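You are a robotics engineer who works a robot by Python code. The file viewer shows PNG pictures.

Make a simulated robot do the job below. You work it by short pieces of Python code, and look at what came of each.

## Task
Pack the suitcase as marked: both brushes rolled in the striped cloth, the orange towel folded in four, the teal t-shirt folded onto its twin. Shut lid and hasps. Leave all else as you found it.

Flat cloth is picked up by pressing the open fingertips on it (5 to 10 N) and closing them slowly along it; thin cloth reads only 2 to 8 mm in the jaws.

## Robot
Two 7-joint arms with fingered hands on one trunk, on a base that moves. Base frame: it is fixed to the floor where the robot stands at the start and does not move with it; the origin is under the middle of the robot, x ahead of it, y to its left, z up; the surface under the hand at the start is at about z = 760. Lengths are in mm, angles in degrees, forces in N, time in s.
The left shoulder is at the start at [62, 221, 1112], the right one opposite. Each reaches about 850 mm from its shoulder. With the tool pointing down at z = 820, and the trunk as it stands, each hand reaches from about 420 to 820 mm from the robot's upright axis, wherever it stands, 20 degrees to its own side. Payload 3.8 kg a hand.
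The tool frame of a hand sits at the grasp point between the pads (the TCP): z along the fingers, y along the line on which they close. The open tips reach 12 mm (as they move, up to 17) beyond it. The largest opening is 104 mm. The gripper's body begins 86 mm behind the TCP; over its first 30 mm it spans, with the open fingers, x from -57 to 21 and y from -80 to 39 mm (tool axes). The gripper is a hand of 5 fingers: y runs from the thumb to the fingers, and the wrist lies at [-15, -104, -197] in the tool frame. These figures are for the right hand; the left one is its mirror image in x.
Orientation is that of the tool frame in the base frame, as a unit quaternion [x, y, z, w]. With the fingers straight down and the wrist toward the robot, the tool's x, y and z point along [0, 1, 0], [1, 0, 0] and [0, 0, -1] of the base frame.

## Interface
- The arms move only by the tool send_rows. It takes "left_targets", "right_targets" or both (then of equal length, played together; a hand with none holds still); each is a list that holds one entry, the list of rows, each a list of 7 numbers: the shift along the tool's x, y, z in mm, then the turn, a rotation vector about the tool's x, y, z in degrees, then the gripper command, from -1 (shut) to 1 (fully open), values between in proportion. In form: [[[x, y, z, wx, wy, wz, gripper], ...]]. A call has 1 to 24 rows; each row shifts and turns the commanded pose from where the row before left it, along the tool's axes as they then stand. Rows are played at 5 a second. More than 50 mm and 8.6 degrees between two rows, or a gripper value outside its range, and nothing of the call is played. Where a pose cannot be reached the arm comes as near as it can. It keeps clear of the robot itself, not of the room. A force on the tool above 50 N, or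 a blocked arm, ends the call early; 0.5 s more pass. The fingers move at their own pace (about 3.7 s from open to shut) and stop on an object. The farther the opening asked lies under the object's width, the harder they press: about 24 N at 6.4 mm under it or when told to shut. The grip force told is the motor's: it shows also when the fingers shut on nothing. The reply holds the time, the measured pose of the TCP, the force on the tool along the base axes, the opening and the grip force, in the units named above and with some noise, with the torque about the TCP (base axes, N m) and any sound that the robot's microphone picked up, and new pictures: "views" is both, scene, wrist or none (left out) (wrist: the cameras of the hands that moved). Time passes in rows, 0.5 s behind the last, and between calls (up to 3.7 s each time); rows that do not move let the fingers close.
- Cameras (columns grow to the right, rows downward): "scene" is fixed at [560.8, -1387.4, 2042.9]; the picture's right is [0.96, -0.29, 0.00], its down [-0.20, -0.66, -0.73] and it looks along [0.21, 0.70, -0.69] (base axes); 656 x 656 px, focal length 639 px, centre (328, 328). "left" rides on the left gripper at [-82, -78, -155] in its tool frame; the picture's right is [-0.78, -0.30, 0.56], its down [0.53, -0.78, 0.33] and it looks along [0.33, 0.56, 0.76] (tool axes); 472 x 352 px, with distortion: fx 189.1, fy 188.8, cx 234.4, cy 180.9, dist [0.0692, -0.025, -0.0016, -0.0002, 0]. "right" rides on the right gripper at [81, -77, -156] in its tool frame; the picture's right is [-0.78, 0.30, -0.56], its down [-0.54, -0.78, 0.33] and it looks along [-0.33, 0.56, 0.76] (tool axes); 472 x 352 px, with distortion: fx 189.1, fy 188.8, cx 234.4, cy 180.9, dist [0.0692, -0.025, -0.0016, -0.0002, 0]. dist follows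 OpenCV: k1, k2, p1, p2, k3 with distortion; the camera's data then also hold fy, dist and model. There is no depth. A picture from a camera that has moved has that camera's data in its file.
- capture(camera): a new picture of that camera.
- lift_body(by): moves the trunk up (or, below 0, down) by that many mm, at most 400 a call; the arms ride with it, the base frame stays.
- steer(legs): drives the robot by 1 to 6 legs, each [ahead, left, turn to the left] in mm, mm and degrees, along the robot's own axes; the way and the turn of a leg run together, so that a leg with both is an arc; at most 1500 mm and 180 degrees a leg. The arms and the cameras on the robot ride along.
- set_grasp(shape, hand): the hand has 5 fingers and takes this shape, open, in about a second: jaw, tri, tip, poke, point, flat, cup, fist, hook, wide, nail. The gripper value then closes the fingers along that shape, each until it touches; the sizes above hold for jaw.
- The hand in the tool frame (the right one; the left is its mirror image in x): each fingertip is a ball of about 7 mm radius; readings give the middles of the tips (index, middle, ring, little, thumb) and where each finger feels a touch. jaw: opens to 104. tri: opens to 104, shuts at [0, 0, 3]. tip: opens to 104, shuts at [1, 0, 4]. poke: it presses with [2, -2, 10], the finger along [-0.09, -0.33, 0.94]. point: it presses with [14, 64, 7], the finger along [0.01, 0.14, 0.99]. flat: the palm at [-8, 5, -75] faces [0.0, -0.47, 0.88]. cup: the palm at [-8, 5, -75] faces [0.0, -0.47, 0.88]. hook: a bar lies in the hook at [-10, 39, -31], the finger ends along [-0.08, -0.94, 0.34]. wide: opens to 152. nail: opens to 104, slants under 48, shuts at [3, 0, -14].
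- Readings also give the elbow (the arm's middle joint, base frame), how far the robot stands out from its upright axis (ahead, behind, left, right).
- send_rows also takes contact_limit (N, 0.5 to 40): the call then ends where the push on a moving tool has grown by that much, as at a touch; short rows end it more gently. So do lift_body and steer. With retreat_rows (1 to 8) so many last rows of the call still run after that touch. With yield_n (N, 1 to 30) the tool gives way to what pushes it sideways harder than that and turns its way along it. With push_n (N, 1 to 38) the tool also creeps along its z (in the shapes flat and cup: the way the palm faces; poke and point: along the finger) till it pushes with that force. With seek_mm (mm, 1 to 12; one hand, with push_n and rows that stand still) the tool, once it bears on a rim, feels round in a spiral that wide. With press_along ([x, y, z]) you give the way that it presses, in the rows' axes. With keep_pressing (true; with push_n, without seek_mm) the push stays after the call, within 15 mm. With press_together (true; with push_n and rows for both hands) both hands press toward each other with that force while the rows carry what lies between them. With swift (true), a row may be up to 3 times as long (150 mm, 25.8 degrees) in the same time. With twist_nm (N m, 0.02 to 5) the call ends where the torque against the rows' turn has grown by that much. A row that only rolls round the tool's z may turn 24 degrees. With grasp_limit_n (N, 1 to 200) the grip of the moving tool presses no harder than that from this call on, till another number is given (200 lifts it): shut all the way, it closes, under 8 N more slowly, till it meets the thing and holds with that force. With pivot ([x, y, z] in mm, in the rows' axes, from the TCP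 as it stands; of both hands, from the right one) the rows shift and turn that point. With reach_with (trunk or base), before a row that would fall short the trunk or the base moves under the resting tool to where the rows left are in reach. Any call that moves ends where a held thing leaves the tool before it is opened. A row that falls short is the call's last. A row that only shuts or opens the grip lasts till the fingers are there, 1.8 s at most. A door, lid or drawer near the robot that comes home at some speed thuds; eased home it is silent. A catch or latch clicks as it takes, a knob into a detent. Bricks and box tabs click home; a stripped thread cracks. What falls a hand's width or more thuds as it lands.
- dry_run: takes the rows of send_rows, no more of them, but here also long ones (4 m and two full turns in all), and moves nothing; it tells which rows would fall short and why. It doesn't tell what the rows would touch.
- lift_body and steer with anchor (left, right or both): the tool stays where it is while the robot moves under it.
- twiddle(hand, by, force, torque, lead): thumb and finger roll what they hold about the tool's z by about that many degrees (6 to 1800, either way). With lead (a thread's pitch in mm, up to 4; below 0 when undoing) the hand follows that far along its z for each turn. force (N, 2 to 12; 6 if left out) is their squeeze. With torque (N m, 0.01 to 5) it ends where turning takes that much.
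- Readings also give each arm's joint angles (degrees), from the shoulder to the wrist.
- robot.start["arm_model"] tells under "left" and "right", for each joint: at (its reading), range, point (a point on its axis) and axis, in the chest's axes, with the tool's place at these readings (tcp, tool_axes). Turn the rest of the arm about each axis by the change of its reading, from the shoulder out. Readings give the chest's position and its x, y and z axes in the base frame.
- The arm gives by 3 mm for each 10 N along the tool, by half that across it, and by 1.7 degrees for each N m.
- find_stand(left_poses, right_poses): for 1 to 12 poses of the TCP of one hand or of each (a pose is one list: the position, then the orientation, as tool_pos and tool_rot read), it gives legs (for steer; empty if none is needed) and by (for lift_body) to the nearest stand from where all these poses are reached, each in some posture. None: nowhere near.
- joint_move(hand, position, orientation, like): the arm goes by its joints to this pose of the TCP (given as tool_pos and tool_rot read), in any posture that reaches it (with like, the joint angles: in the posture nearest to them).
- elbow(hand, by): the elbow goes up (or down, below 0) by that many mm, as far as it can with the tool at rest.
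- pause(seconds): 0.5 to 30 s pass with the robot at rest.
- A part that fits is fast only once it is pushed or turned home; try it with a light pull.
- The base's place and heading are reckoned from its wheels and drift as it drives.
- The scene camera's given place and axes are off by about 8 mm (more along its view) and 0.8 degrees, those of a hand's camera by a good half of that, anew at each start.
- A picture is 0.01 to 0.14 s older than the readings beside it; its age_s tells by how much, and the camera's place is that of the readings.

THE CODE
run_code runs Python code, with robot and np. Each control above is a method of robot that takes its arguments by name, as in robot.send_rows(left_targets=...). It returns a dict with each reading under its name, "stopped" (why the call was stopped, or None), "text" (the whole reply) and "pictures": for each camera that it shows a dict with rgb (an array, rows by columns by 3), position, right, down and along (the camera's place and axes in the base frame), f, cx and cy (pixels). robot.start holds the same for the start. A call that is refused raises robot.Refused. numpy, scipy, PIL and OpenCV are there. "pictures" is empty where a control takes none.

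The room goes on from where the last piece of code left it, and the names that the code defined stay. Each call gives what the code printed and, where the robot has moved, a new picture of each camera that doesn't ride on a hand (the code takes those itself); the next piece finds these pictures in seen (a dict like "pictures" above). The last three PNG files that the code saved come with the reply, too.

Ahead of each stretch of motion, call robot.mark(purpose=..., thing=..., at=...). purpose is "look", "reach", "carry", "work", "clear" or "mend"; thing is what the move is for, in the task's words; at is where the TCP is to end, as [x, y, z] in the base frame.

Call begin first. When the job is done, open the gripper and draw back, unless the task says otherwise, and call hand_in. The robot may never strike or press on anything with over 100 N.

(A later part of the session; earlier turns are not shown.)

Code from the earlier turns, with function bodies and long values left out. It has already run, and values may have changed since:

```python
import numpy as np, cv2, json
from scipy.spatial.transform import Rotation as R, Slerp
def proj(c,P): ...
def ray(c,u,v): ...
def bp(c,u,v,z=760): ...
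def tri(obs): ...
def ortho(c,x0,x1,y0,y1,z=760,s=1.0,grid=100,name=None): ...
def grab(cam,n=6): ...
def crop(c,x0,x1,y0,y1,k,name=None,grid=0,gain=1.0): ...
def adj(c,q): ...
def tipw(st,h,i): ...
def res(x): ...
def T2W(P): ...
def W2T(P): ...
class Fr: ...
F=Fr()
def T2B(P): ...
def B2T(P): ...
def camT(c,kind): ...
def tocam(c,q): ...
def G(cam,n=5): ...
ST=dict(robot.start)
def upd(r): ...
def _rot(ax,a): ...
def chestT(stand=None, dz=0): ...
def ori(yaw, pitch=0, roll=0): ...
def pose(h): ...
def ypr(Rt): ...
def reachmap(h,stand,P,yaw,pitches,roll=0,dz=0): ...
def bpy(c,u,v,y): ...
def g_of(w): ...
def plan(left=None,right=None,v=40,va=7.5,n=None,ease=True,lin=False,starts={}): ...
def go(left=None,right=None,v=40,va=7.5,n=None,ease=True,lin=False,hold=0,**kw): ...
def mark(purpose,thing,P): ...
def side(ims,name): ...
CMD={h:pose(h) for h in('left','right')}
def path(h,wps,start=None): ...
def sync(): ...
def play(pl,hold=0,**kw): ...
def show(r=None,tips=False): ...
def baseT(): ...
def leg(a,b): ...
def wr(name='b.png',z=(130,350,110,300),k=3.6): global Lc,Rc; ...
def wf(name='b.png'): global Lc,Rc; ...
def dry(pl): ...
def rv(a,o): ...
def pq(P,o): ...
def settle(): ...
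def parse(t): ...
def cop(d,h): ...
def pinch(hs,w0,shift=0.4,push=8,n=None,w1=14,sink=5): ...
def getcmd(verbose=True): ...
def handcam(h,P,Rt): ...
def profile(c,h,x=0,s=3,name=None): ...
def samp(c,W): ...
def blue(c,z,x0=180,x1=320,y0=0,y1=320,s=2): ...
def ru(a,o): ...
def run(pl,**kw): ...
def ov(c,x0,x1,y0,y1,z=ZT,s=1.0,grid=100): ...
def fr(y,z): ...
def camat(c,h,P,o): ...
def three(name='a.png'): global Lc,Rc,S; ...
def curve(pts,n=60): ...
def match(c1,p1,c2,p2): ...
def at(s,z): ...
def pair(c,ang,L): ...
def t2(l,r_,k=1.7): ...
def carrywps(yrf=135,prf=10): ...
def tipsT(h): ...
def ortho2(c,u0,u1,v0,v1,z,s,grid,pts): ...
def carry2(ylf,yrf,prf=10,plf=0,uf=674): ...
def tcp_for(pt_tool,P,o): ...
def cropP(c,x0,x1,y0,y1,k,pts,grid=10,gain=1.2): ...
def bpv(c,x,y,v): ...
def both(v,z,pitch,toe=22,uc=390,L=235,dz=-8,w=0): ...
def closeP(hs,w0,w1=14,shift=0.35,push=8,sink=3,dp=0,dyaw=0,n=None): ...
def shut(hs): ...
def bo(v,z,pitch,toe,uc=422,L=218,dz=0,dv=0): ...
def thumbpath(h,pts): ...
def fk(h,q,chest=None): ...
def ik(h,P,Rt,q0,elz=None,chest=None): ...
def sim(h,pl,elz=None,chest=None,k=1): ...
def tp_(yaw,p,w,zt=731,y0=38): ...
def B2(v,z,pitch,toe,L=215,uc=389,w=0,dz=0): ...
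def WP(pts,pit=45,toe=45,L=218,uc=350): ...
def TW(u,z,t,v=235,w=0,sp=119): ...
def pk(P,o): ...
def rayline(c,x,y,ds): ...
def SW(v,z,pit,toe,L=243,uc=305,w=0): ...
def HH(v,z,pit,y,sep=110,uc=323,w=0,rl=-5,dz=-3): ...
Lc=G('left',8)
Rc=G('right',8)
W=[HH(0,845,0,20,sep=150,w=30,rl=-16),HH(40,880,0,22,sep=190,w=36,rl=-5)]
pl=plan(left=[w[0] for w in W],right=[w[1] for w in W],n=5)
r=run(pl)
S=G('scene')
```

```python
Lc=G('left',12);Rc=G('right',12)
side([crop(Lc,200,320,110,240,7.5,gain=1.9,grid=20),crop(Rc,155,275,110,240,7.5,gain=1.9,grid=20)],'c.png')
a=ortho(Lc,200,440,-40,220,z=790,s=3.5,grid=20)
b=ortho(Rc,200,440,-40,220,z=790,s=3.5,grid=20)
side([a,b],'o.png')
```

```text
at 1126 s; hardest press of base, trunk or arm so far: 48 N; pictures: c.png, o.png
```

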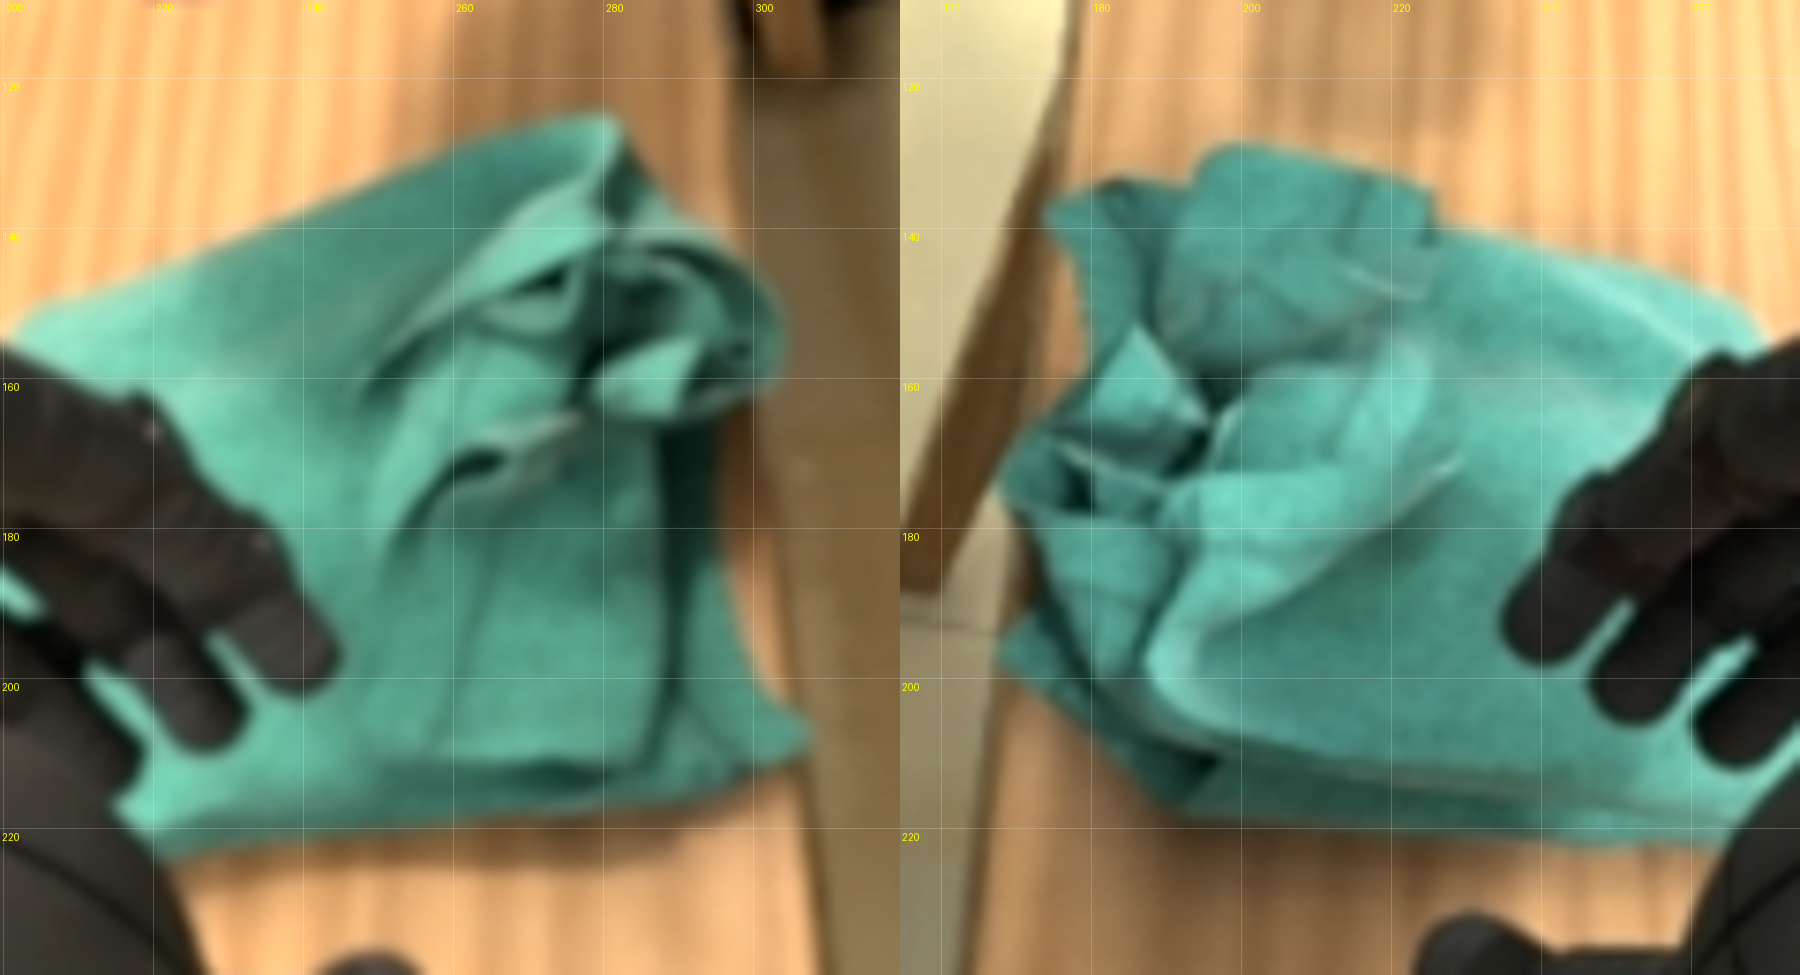

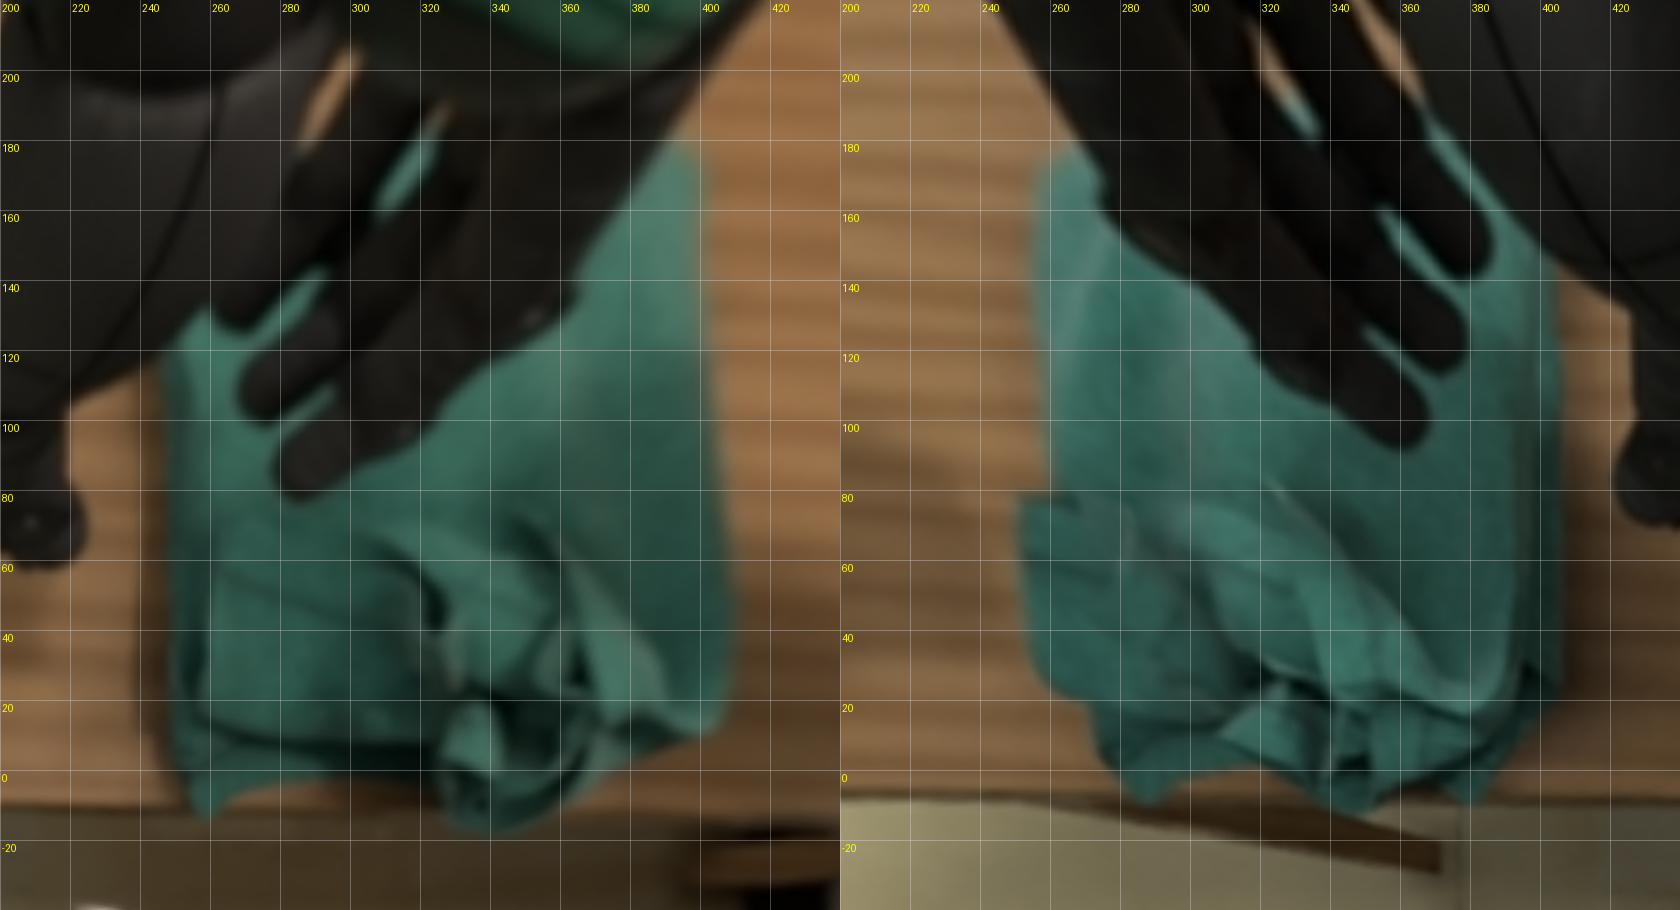

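```python
print(baseT(), ST['chest position'], ST['chest axes'])
def simw(h,W,q0,chest=None):
    q=np.array(q0,float)
    prev=None
    for P,o in W:
        P=np.array(P,float);Rt=ori(*o)
        if prev is not None:
            for s in np.linspace(0,1,7)[1:-1]:
                q,e,el=ik(h,prev[0]+(P-prev[0])*s,Slerp([0,1],R.concatenate([prev[1],Rt]))(s),q,None,chest)
        q,e,el=ik(h,P,Rt,q,None,chest);prev=(P,Rt)
        print(P,o,np.round(q).astype(int).tolist(),round(e,1),np.round(el))
    return q
P0,R0=pose('right')
for du in (115,175):
    print('du',du)
    q=simw('right',[(P0+[du,0,0],tuple(ypr(R0))),((326,178,850),(100,-5,0)),((326,178,778),(90,-5,0))],ST['right_joint angles'],F.R.apply([du,0,0]))
    q=simw('right',[((326,178,900),(90,0,0)),((326,178,1100),(90,20,0)),((700,300,1110),(90,30,0)),((1015,420,1110),(90,40,0)),((1015,420,1020),(90,40,0)),((1015,320,900),(90,30,0)),((1015,240,815),(90,15,0)),((1015,215,900),(90,15,0))],q,F.R.apply([du,-40,120]))
# twin and compartment
print([np.round(bp(S,x,y,z)) for x,y,z in [(491,388,785),(558,396,785),(492,444,785),(565,449,785)]])
crop(S,470,610,330,490,6.5,'s.png',grid=10,gain=1.3)
```

```text
(np.float64(305.959882619126), np.float64(-348.12303496238815), np.float64(90.35000000000001)) [459.6, -803.5, 1000.6] [[0.3806, 0.8584, -0.3439], [-0.9142, 0.4053, 0.0], [0.1393, 0.3144, 0.939]]
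du 115
[533.3  40.4 877.3] (np.float64(157.93130267576635), np.float64(0.14378870851803974), np.float64(5.002365536619186)) [81, 69, -42, 137, 104, -74, 0] 0.0 [ 907. -121.  948.]
[326. 178. 850.] (100, -5, 0) [102, 11, -72, 100, 54, -99, 70] 0.0 [667.  51. 957.]
[326. 178. 778.] (90, -5, 0) [97, 10, -78, 99, 46, -98, 81] 0.0 [662.  46. 925.]
[326. 178. 900.] (90, 0, 0) [98, 10, -79, 95, 42, -93, 79] 0.0 [ 660.    7. 1051.]
[ 326.  178. 1100.] (90, 20, 0) [115, 8, -71, 100, 40, -104, 77] 0.0 [ 653.   11. 1144.]
[ 700.  300. 1110.] (90, 30, 0) [103, 66, -61, 107, 49, -61, 45] 0.0 [ 896. -134. 1104.]
[1015.  420. 1110.] (90, 40, 0) [114, 42, -43, 11, 96, -40, -56] 5.7 [ 820.  -51. 1146.]
[1015.  420. 1020.] (90, 40, 0) [103, 42, -34, 11, 102, -38, -67] 2.8 [ 822.  -49. 1105.]
[1015.  320.  900.] (90, 30, 0) [64, 68, -36, 57, 108, -28, -40] 0.0 [ 904. -173. 1032.]
[1015.  240.  815.] (90, 15, 0) [53, 78, -43, 67, 108, -29, -30] 0.0 [ 922. -215. 1050.]
[1015.  215.  900.] (90, 15, 0) [54, 90, -42, 78, 110, -33, -23] 0.0 [ 933. -249. 1104.]
du 175
[593.3  40.4 877.3] (np.float64(157.93130267576635), np.float64(0.14378870851803974), np.float64(5.002365536619186)) [81, 69, -42, 137, 104, -74, 0] 0.0 [ 967. -121.  948.]
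[326. 178. 850.] (100, -5, 0) [105, 0, -74, 88, 53, -97, 71] 0.0 [670.  51. 968.]
[326. 178. 778.] (90, -5, 0) [99, -1, -80, 87, 46, -97, 83] 0.0 [664.  46. 935.]
[326. 178. 900.] (90, 0, 0) [100, -2, -82, 83, 42, -92, 80] 0.0 [ 662.    7. 1062.]
[ 326.  178. 1100.] (90, 20, 0) [118, -3, -74, 89, 39, -102, 79] 0.0 [ 657.    6. 1157.]
[ 700.  300. 1110.] (90, 30, 0) [107, 59, -66, 109, 44, -66, 53] 0.0 [ 935. -103. 1109.]
[1015.  420. 1110.] (90, 40, 0) [104, 53, -53, 43, 91, -35, -27] 0.0 [ 920.  -84. 1105.]
[1015.  420. 1020.] (90, 40, 0) [91, 55, -51, 47, 98, -26, -32] 0.0 [ 927.  -97. 1064.]
[1015.  320.  900.] (90, 30, 0) [73, 76, -58, 73, 96, -17, -14] 0.0 [ 977. -191. 1061.]
[1015.  240.  815.] (90, 15, 0) [68, 83, -64, 81, 93, -21, -6] 0.0 [ 988. -224. 1075.]
[1015.  215.  900.] (90, 15, 0) [72, 93, -60, 91, 93, -29, -2] 0.0 [ 994. -261. 1112.]
[array([928., 392., 785.]), array([1098.,  388.,  785.]), array([921., 210., 785.]), array([1094.,  219.,  785.])]
at 1126 s; hardest press of base, trunk or arm so far: 48 N; pictures: s.png
```

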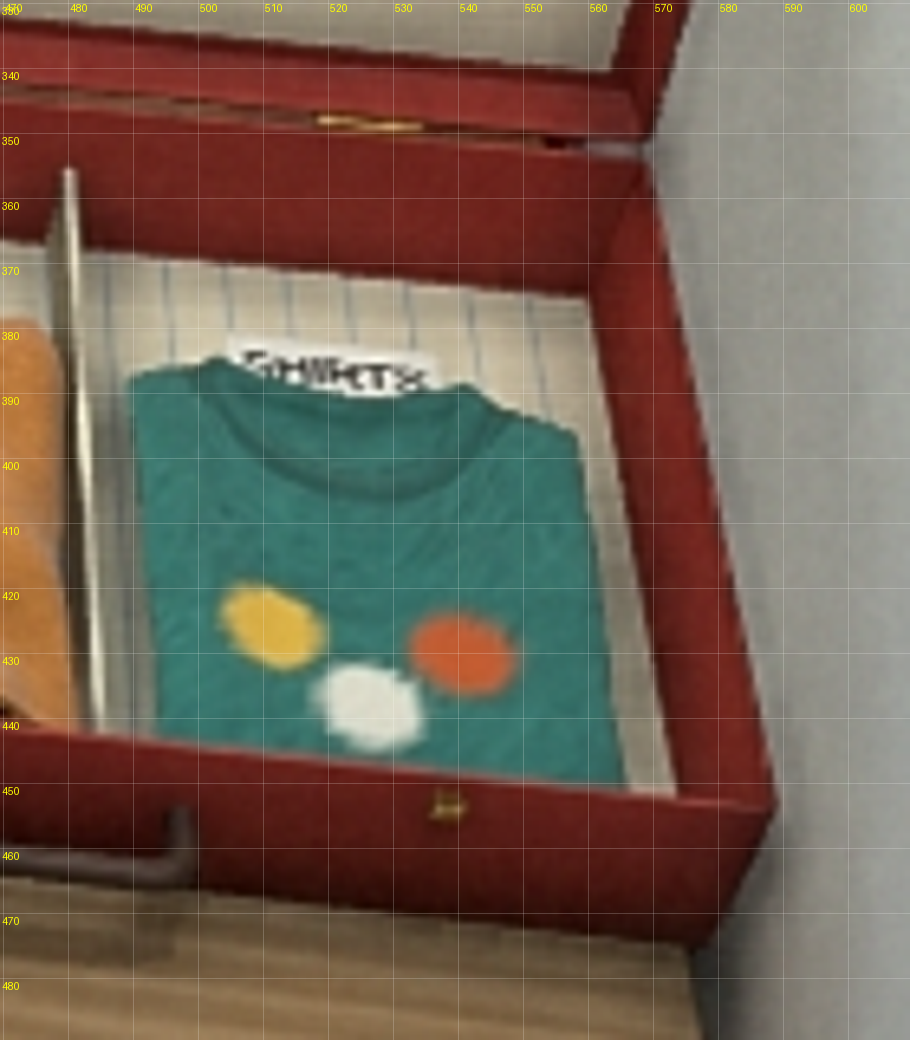

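```python
mark('reach','teal t-shirt',(326,178,778))
pl=plan(left=[((150,110,890),(18,10,0),36),((90,170,890),(14,20,0),36)],right=[((375,150,875),(125,-2,2),44),((326,176,835),(90,-5,0),50)],v=36)
sim('right',pl,k=4);sim('left',pl,k=4)
r=run(pl);show(r)
S=G('scene');wf('w0.png')
a=ortho(Lc,200,440,-20,260,z=780,s=3.2,grid=20)
b=ortho(Rc,200,440,-20,260,z=780,s=3.2,grid=20)
side([a,b],'o.png');print(tipsT('right'))
```

```text
0 [83, 67, -43, 135, 101, -75, 4] 0.0 [ 785. -109.  944.]
4 [92, 50, -54, 125, 75, -84, 33] 0.0 [731. -36. 939.]
8 [96, 35, -64, 119, 58, -97, 63] 0.0 [672.  10. 939.]
10 [96, 30, -67, 116, 53, -103, 74] 0.0 [646.  23. 935.]
0 [108, 67, -70, 135, 107, -65, 1] 0.0 [-176. -109.  992.]
4 [103, 77, -67, 125, 117, -61, -26] 0.0 [-195. -156.  987.]
8 [98, 78, -67, 111, 130, -62, -49] 0.0 [-197. -160.  981.]
10 [97, 77, -66, 105, 135, -64, -55] 0.0 [-195. -156.  977.]
L [ 89.8 171.2 891. ] ypr [14.  20.2 -0.3] w 34.7 gf 0.0 F [-0.7 -0.6  0.1] q [97, 77, -66, 105, 135, -64, -55]
R [325.4 176.2 835.8] ypr [90.1 -5.  -0. ] w 48.7 gf 0.0 F [-0.3 -0.9 -0.3] q [98, 30, -68, 116, 54, -102, 74]
t 1128.2 stopped None {'hardest press of base, trunk or arm so far': '48 N', 'stops so far': 1}
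[[319.6 207.9 829. ]
 [336.5 208.1 829.1]
 [353.2 208.8 832.7]
 [368.3 211.9 844.2]
 [326.1 142.8 835.9]]
at 1128 s; hardest press of base, trunk or arm so far: 48 N; pictures: scene, w0.png, o.png
```

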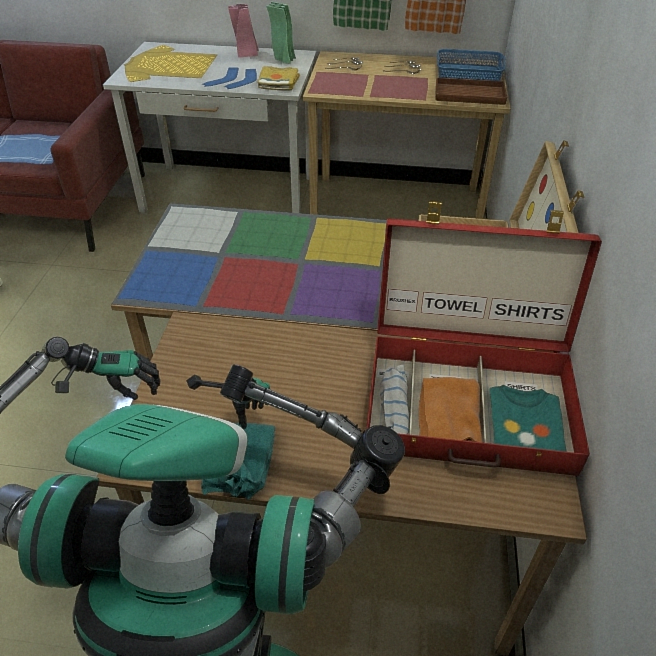

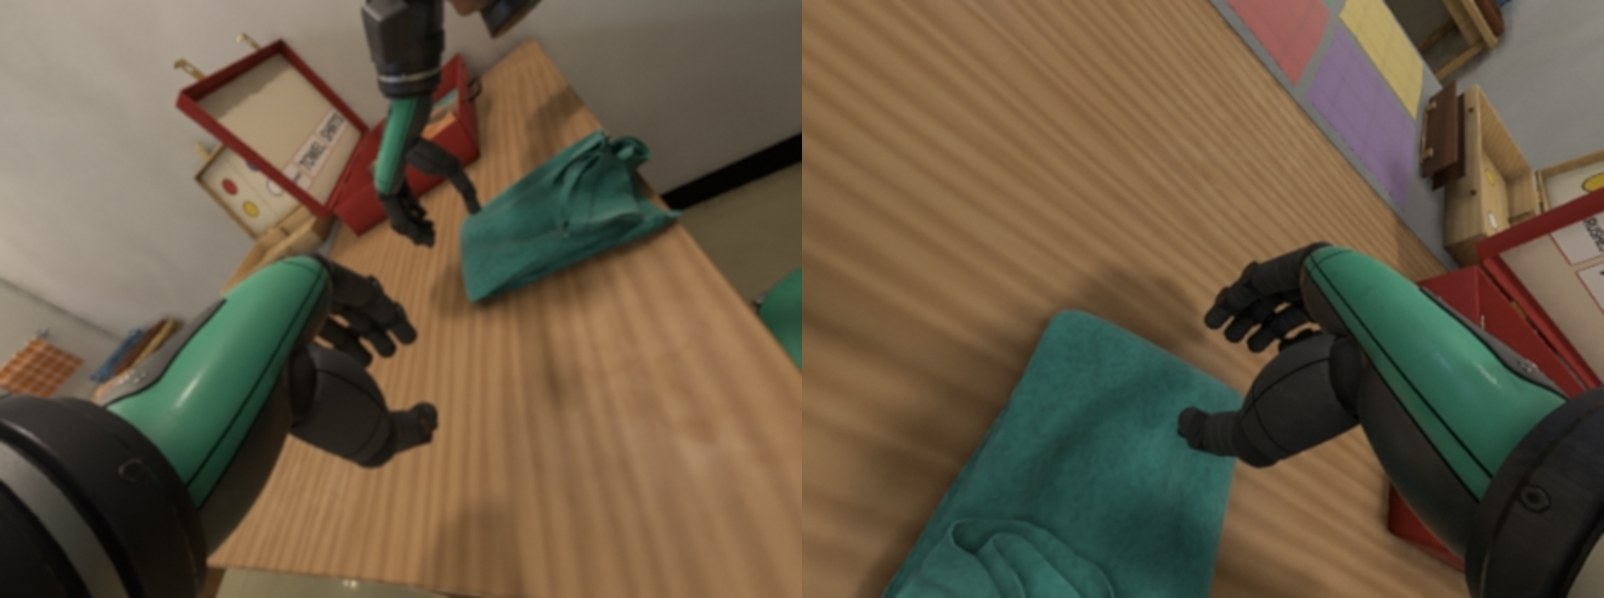

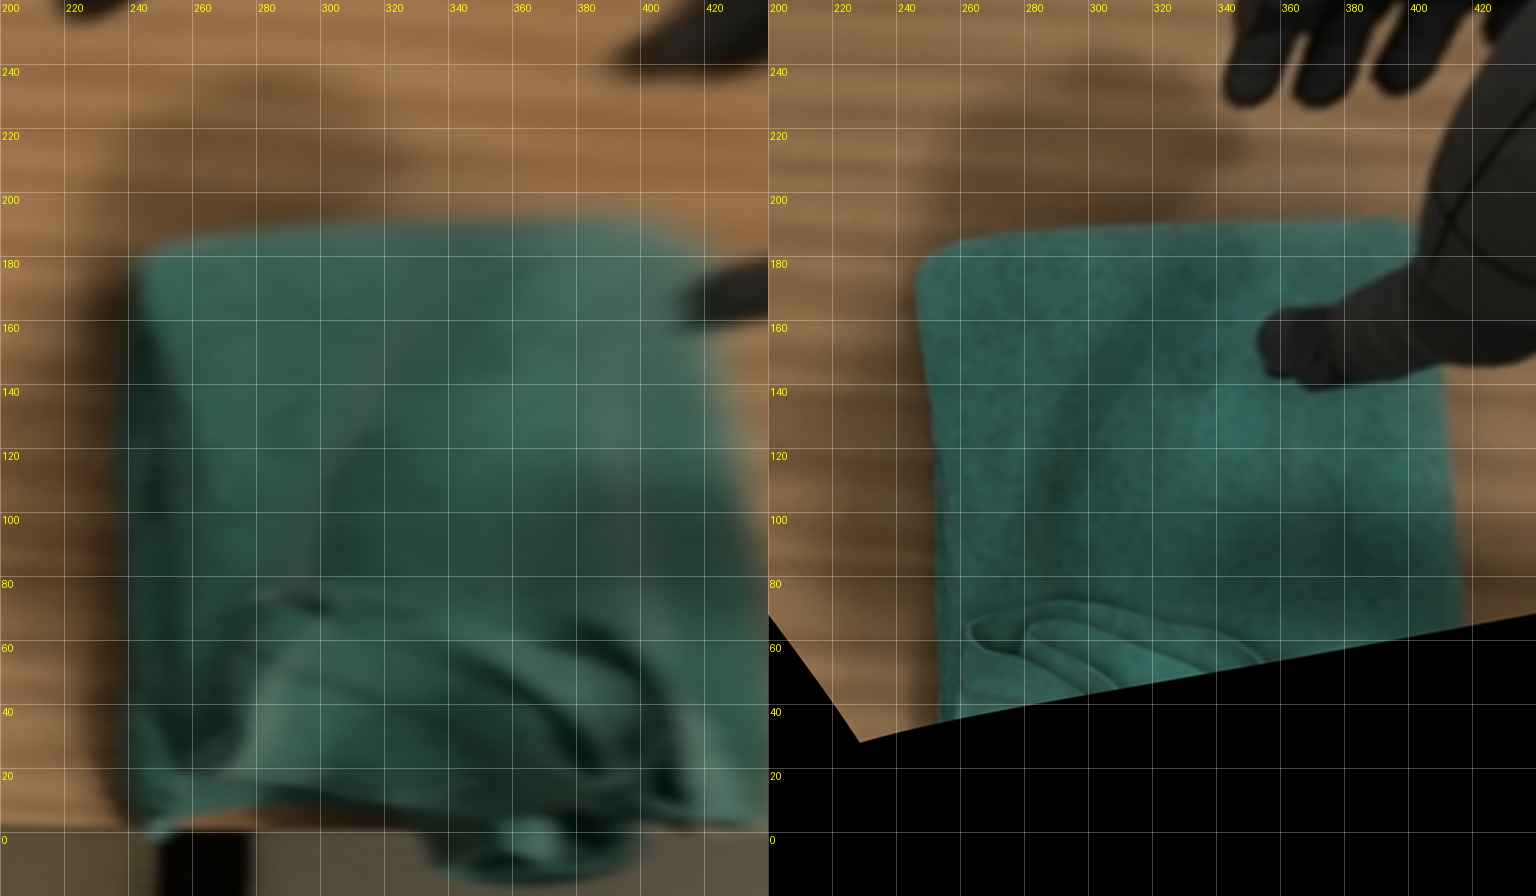

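```python
oR=(92,-7,0)
r=run(plan(right=[((321,172,785),oR,50)],n=5))
show(r)
r=go(right=[(None,None,50)],n=6,push_n=4.5);show(r);print(cop(ST,'right'))
getcmd()
wf('w0.png');print(tipsT('right'))
side([crop(Lc,220,420,50,220,4.5,gain=1.5),crop(Rc,120,320,150,320,4.5,gain=1.5)],'c.png')
```

```text
L [ 89.8 170.6 890.7] ypr [14.1 20.1 -0.2] w 34.7 gf 0.1 F [-0.7 -0.6  0.1] q [97, 77, -66, 105, 135, -64, -55]
R [321.4 171.8 786.3] ypr [92.  -7.1  0.2] w 49.3 gf 0.0 F [-0.5 -0.4  1.3] q [93, 31, -71, 116, 51, -97, 74]
t 1129.7 stopped None {'hardest press of base, trunk or arm so far': '48 N', 'stops so far': 1}
L [ 89.6 170.5 890.7] ypr [14.1 20.1 -0.2] w 34.7 gf 0.0 F [-0.7 -0.6  0.2] q [97, 77, -66, 105, 135, -64, -55]
R [321.1 171.6 783.2] ypr [92.  -7.1  0.2] w 49.6 gf 0.1 F [ 0.4 -0.1  3.5] q [92, 31, -72, 116, 50, -97, 74]
t 1131.3 stopped None {'left_mean force': [-0.83, -0.28, 0.14], 'right_mean force': [-0.11, -0.4, 2.37], 'hardest press of base, trunk or arm so far': '48 N', 'stops so far': 1}
(array([-0.4, -0.6, -3.5]), array([-17.1, -12.4]))
left cmd [ 89.9 170.3 890.6] [14. 20.  0.] tracked [ 90. 170. 890.] meas [ 89.6 170.5 890.7]
right cmd [320.9 171.6 782.1] [92.1 -7.   0. ] tracked [321.1 171.6 783.2] meas [321.1 171.6 783.2]
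[[314.2 202.8 775.3]
 [331.1 203.6 775.3]
 [347.8 205.  778.9]
 [362.8 209.1 790.2]
 [322.  138.5 784.3]]
at 1132 s; hardest press of base, trunk or arm so far: 48 N; pictures: scene, w0.png, c.png
```

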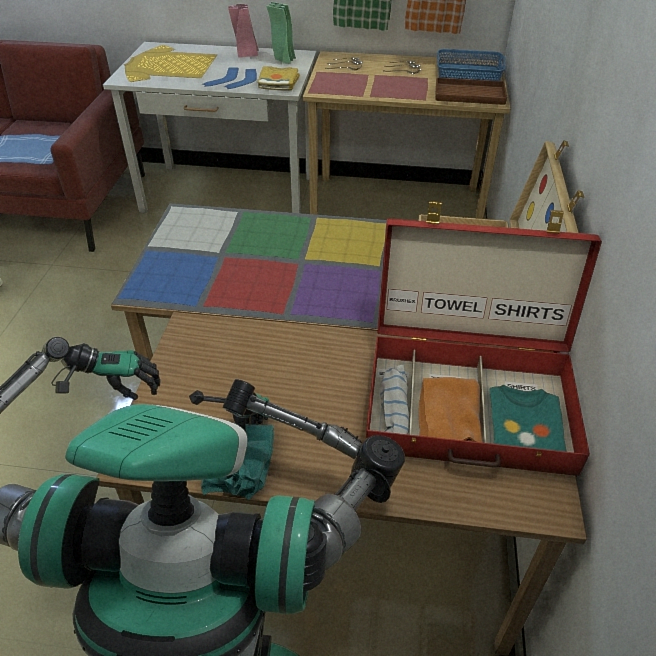

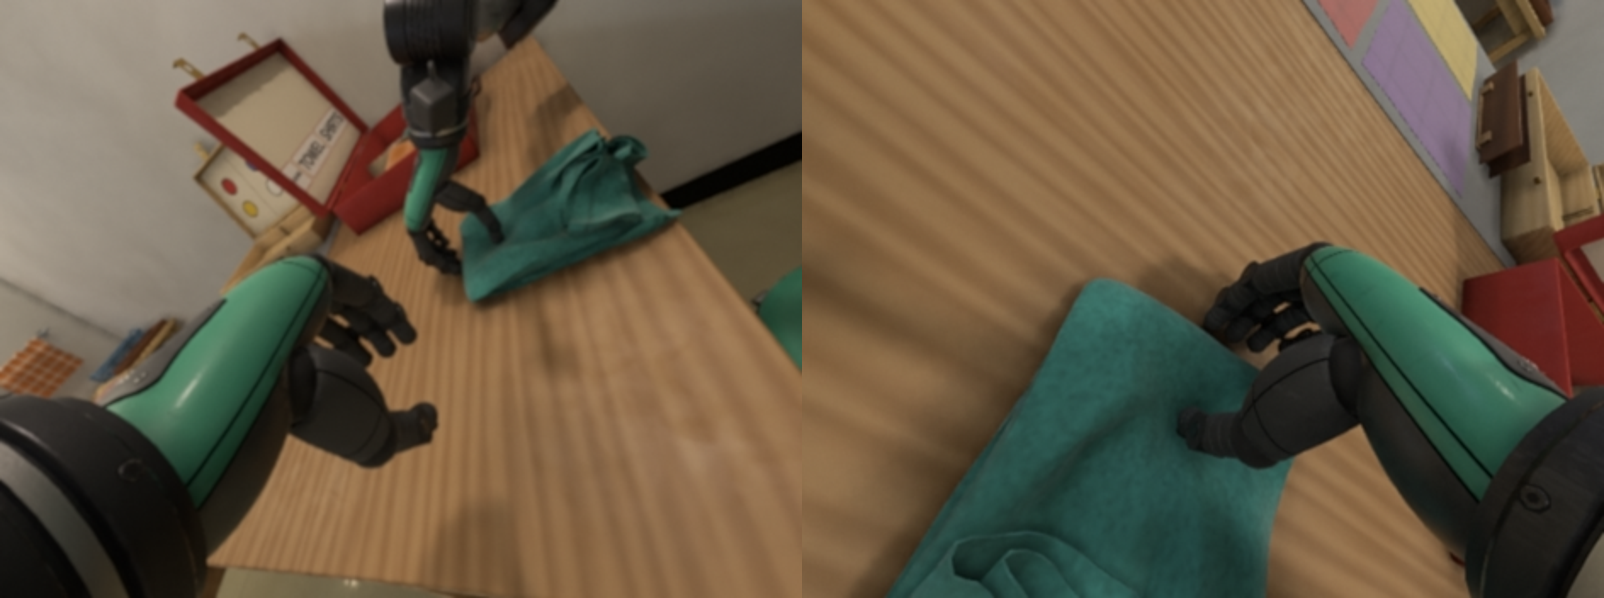

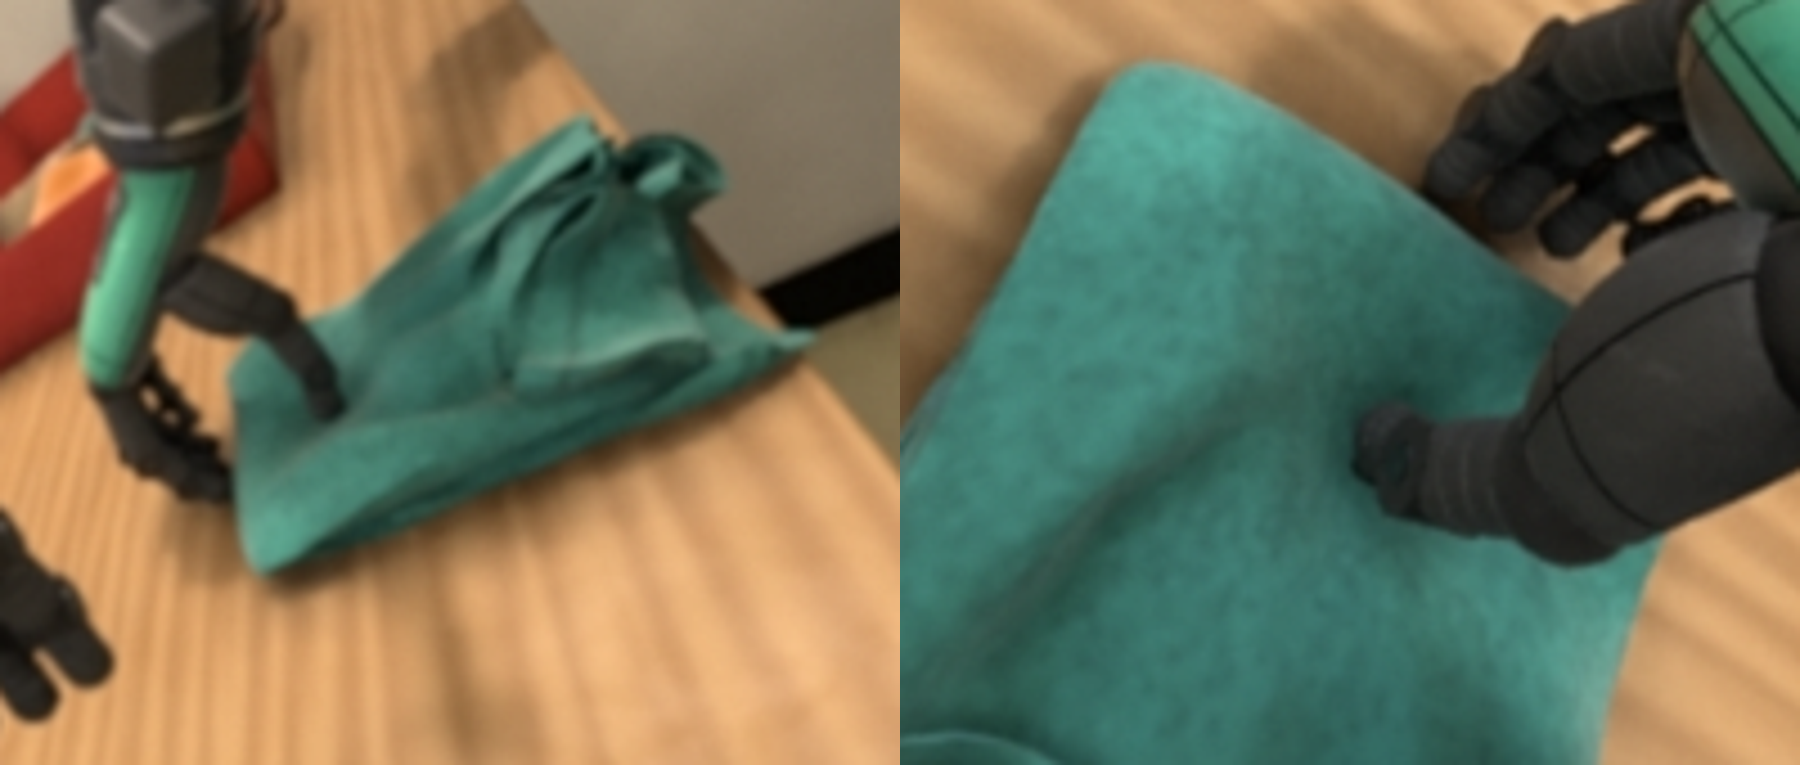

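```python
th=np.array([321.8,139.5,783])
W=thumbpath('right',[(th,(92,-12,0),40),(th+[0,2,0],(92,-15,0),26),(th+[0,5,0],(92,-15,0),12)])
pl=plan(right=W,n=11,ease=False);print(dry(pl))
r=play(pl,push_n=4);show(r)
getcmd(False)
r=go(right=[(None,None,0)],n=1,hold=3);show(r);print(ST['right_fingertips'])
getcmd()
wf('w0.png')
side([crop(Lc,220,420,50,220,4.5,gain=1.5),crop(Rc,120,320,150,320,4.5,gain=1.5)],'c.png')
```

```text
every row is in reach
L [ 89.5 170.6 890.7] ypr [14.1 20.1 -0.2] w 34.7 gf 0.0 F [-0.6 -0.5  0.1] q [97, 77, -66, 105, 135, -64, -55]
R [321.5 157.9 782. ] ypr [ 92.  -14.9  -0. ] w 16.4 gf 22.8 F [-0.1  0.5  2.1] q [92, 29, -69, 112, 57, -100, 72]
t 1134.2 stopped None {'hardest press of base, trunk or arm so far': '48 N', 'stops so far': 1}
L [ 89.6 170.5 890.8] ypr [14.1 20.1 -0.2] w 34.7 gf 0.1 F [-0.6 -0.4  0.2] q [97, 77, -66, 105, 135, -64, -55]
R [321.5 157.6 782. ] ypr [ 92. -15.  -0.] w 9.0 gf 24.4 F [0.6 0.2 2.8] q [92, 29, -69, 112, 57, -100, 72]
t 1136.5 stopped None {'left_mean force': [-0.79, -0.24, 0.14], 'right_mean force': [0.05, 0.1, 2.43], 'hardest press of base, trunk or arm so far': '48 N', 'stops so far': 1}
[[6.9, 13.6, 3.5], [-12.3, 13.9, 3.8], [-26.3, 9.2, 1.7], [-42.6, 9.2, -12.4], [1.6, -4.8, 1.0]]
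left cmd [ 89.9 170.3 890.6] [14. 20.  0.] tracked [ 89.9 170.3 890.6] meas [ 89.6 170.5 890.8]
right cmd [321.5 157.7 780.7] [ 92. -15.   0.] tracked [321.9 156.8 781. ] meas [321.5 157.6 782. ]
at 1137 s; hardest press of base, trunk or arm so far: 48 N; pictures: scene, w0.png, c.png
```

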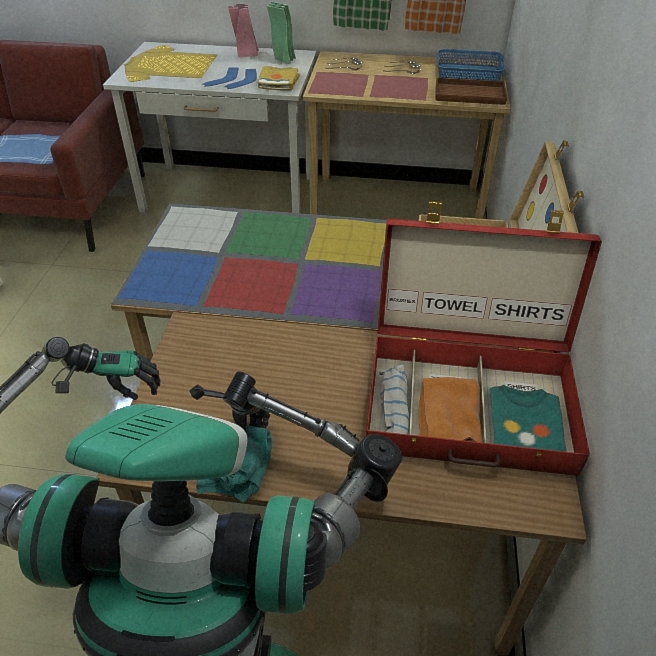

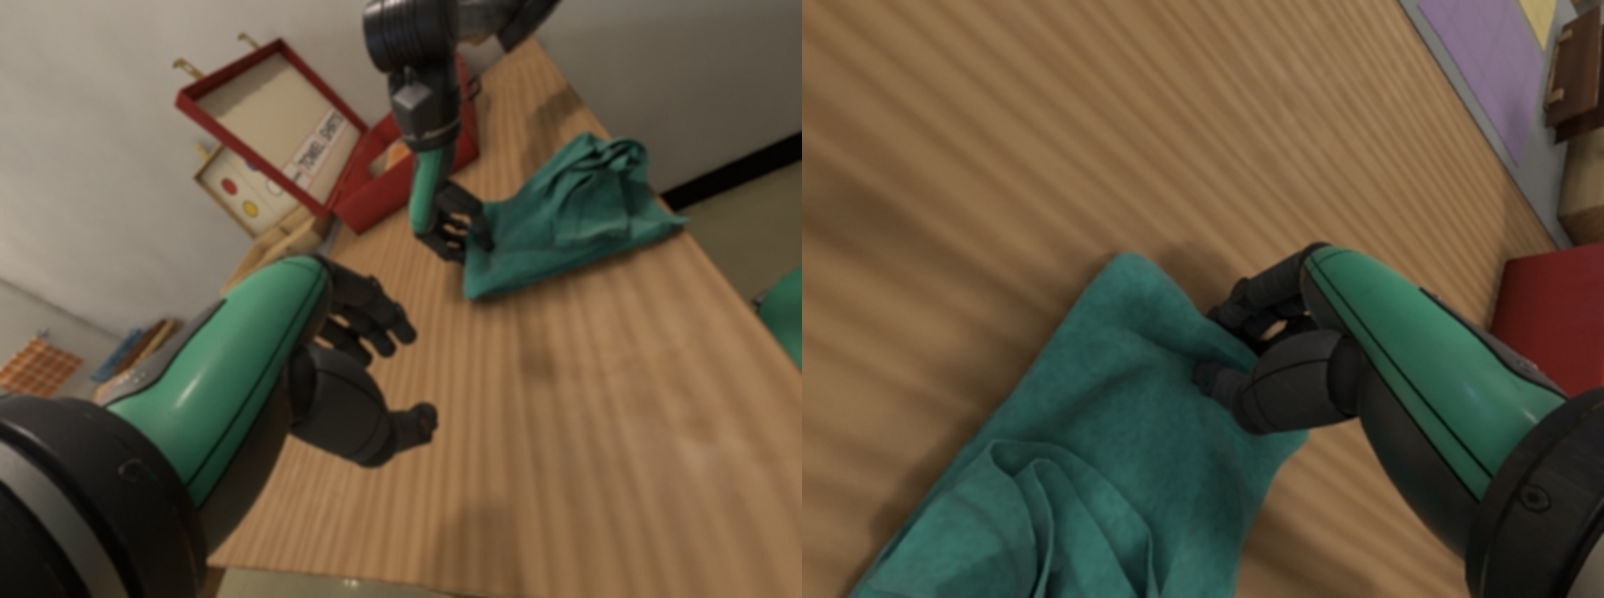

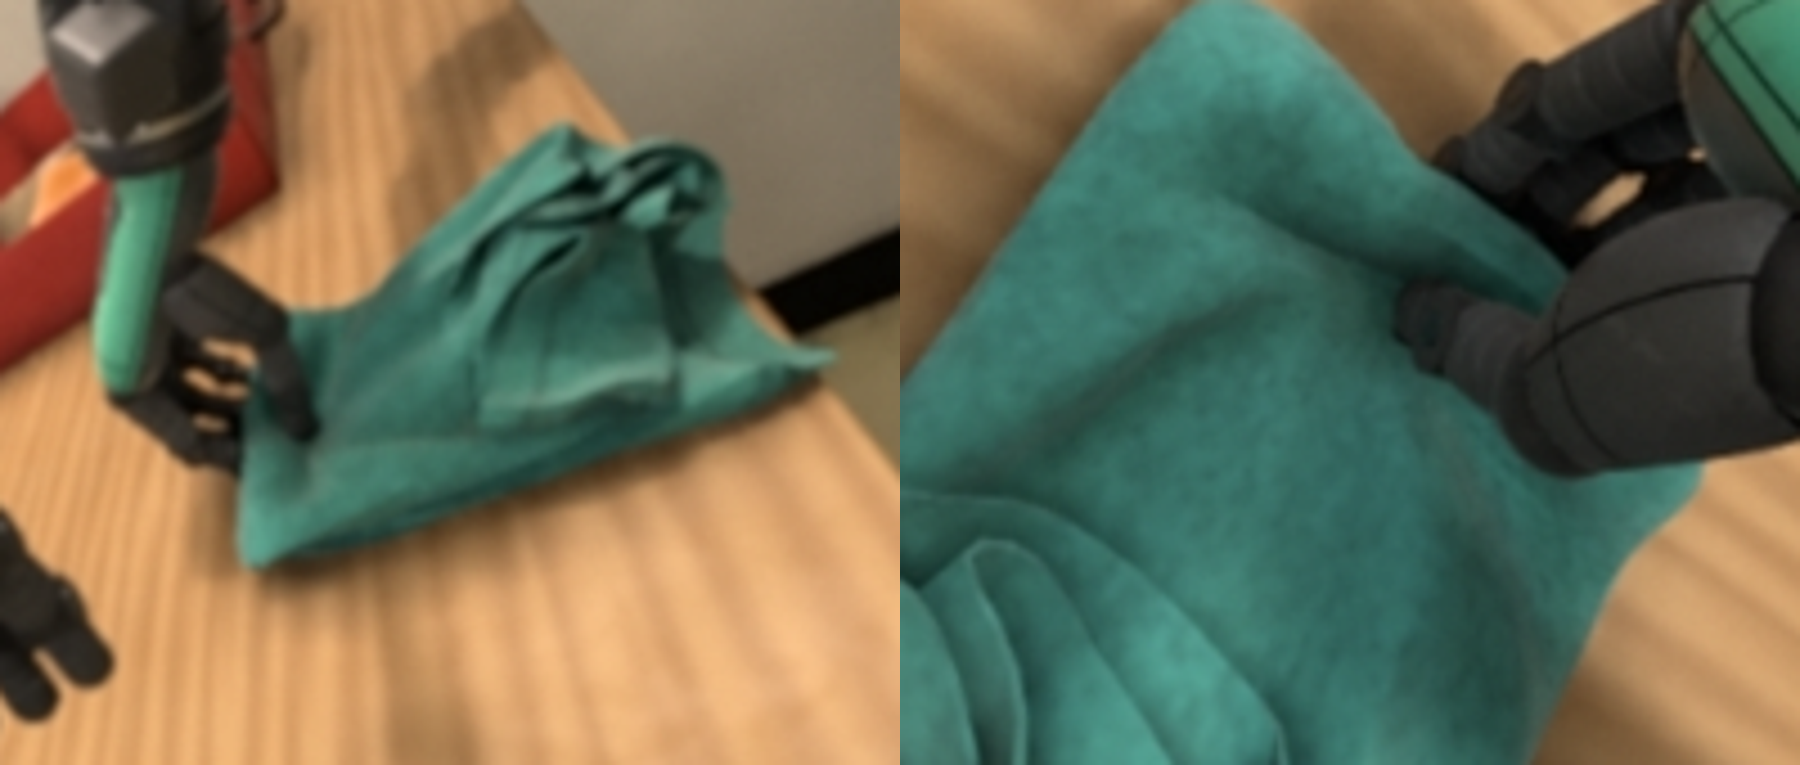

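```python
W=[((323,152,830),(92,-5,0),0),((335,150,910),(92,8,0),0),((370,165,985),(91,18,0),0),((430,195,1050),(90,24,0),0)]
pl=plan(right=W,v=22);print(dry(pl));sim('right',pl,k=3)
q=np.array(ST['right_joint angles'],float)
q=simw('right',[(CMD['right'][0],(92,-15,0))]+[(w[0],w[1]) for w in W],q)
q=simw('right',[((585,195,1050),(90,24,0)),((750,290,1110),(90,30,0)),((1008,410,1110),(90,35,0)),((1008,420,1020),(90,35,0)),((1008,320,900),(90,28,0)),((1008,235,815),(90,15,0)),((1008,200,900),(90,15,0))],q,F.R.apply([155,0,0]))
```

```text
every row is in reach
0 [93, 30, -69, 114, 56, -101, 73] 0.0 [645.  19. 916.]
3 [98, 31, -67, 123, 53, -105, 76] 0.0 [652.  21. 941.]
6 [103, 33, -63, 128, 51, -108, 77] 0.0 [660.  20. 968.]
9 [107, 36, -59, 129, 51, -108, 73] 0.0 [676.  12. 990.]
12 [110, 41, -55, 128, 52, -106, 68] 0.0 [ 698.   -3. 1004.]
15 [111, 46, -51, 125, 53, -102, 62] 0.0 [ 719.  -20. 1010.]
[321.5 157.7 780.7] (92, -15, 0) [92, 29, -69, 112, 57, -100, 72] 0.0 [643.  18. 912.]
[323. 152. 830.] (92, -5, 0) [96, 31, -68, 120, 54, -103, 76] 0.0 [650.  20. 932.]
[335. 150. 910.] (92, 8, 0) [103, 33, -64, 128, 51, -107, 77] 0.0 [660.  20. 966.]
[370. 165. 985.] (91, 18, 0) [108, 38, -58, 129, 51, -107, 72] 0.0 [684.   7. 996.]
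[ 430.  195. 1050.] (90, 24, 0) [111, 46, -52, 125, 53, -102, 62] 0.0 [ 719.  -20. 1010.]
[ 585.  195. 1050.] (90, 24, 0) [111, 46, -52, 125, 53, -102, 62] 0.0 [ 874.  -20. 1010.]
[ 750.  290. 1110.] (90, 30, 0) [108, 61, -44, 105, 58, -79, 34] 0.0 [ 925.  -77. 1002.]
[1008.  410. 1110.] (90, 35, 0) [120, 48, -40, 35, 70, -58, -25] 0.0 [ 884.  -35. 1044.]
[1008.  420. 1020.] (90, 35, 0) [101, 55, -38, 48, 76, -49, -21] 0.0 [909. -54. 983.]
[1008.  320.  900.] (90, 28, 0) [71, 84, -40, 81, 91, -35, -7] 0.0 [ 970. -186.  973.]
[1008.  235.  815.] (90, 15, 0) [63, 99, -50, 93, 102, -31, -7] 0.0 [ 974. -240. 1017.]
[1008.  200.  900.] (90, 15, 0) [68, 108, -46, 98, 108, -40, -8] 0.0 [ 966. -276. 1049.]
at 1137 s; hardest press of base, trunk or arm so far: 48 N; pictures: scene
```

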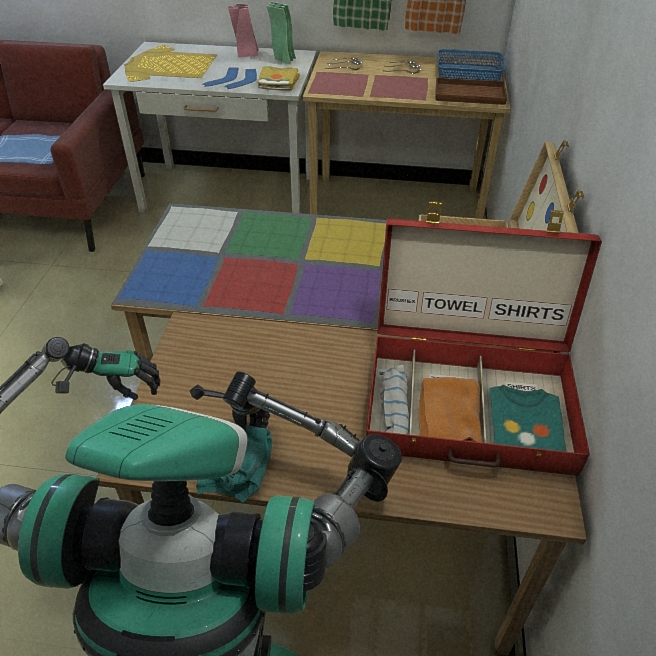

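```python
mark('carry','teal t-shirt',(1008,235,815))
W=[((323,152,830),(92,-4,0),0),((329,152,910),(92,10,0),0),((348,170,990),(91,21,0),0),((420,215,1085),(90,28,0),0)]
pl=plan(right=W,v=24);sim('right',pl,k=3)
r=run(pl);show(r)
S=G('scene');wf('w0.png')
crop(S,200,380,280,460,5.5,'s.png',grid=10,gain=1.4)
```

```text
0 [93, 30, -69, 114, 56, -101, 73] 0.0 [646.  18. 917.]
3 [98, 31, -67, 124, 51, -105, 77] 0.0 [653.  21. 945.]
6 [105, 32, -64, 128, 49, -108, 77] 0.0 [656.  23. 975.]
9 [110, 34, -60, 128, 47, -108, 74] 0.0 [ 666.   18. 1001.]
12 [114, 38, -56, 124, 49, -105, 66] 0.0 [ 683.    6. 1018.]
15 [115, 42, -53, 120, 50, -101, 59] 0.0 [ 704.  -10. 1025.]
L [ 89.5 170.7 890.6] ypr [14.1 20.1 -0.2] w 34.7 gf 0.0 F [-0.5 -0.7  0.2] q [97, 77, -66, 105, 135, -64, -55]
R [ 420.5  214.8 1085.6] ypr [89.8 27.9  0.1] w 7.8 gf 23.6 F [-0.8 -0.7 -0.9] q [121, 46, -60, 120, 54, -97, 63]
t 1140.2 stopped None {'hardest press of base, trunk or arm so far': '48 N', 'stops so far': 1}
at 1142 s; hardest press of base, trunk or arm so far: 48 N; pictures: scene, w0.png, s.png
```

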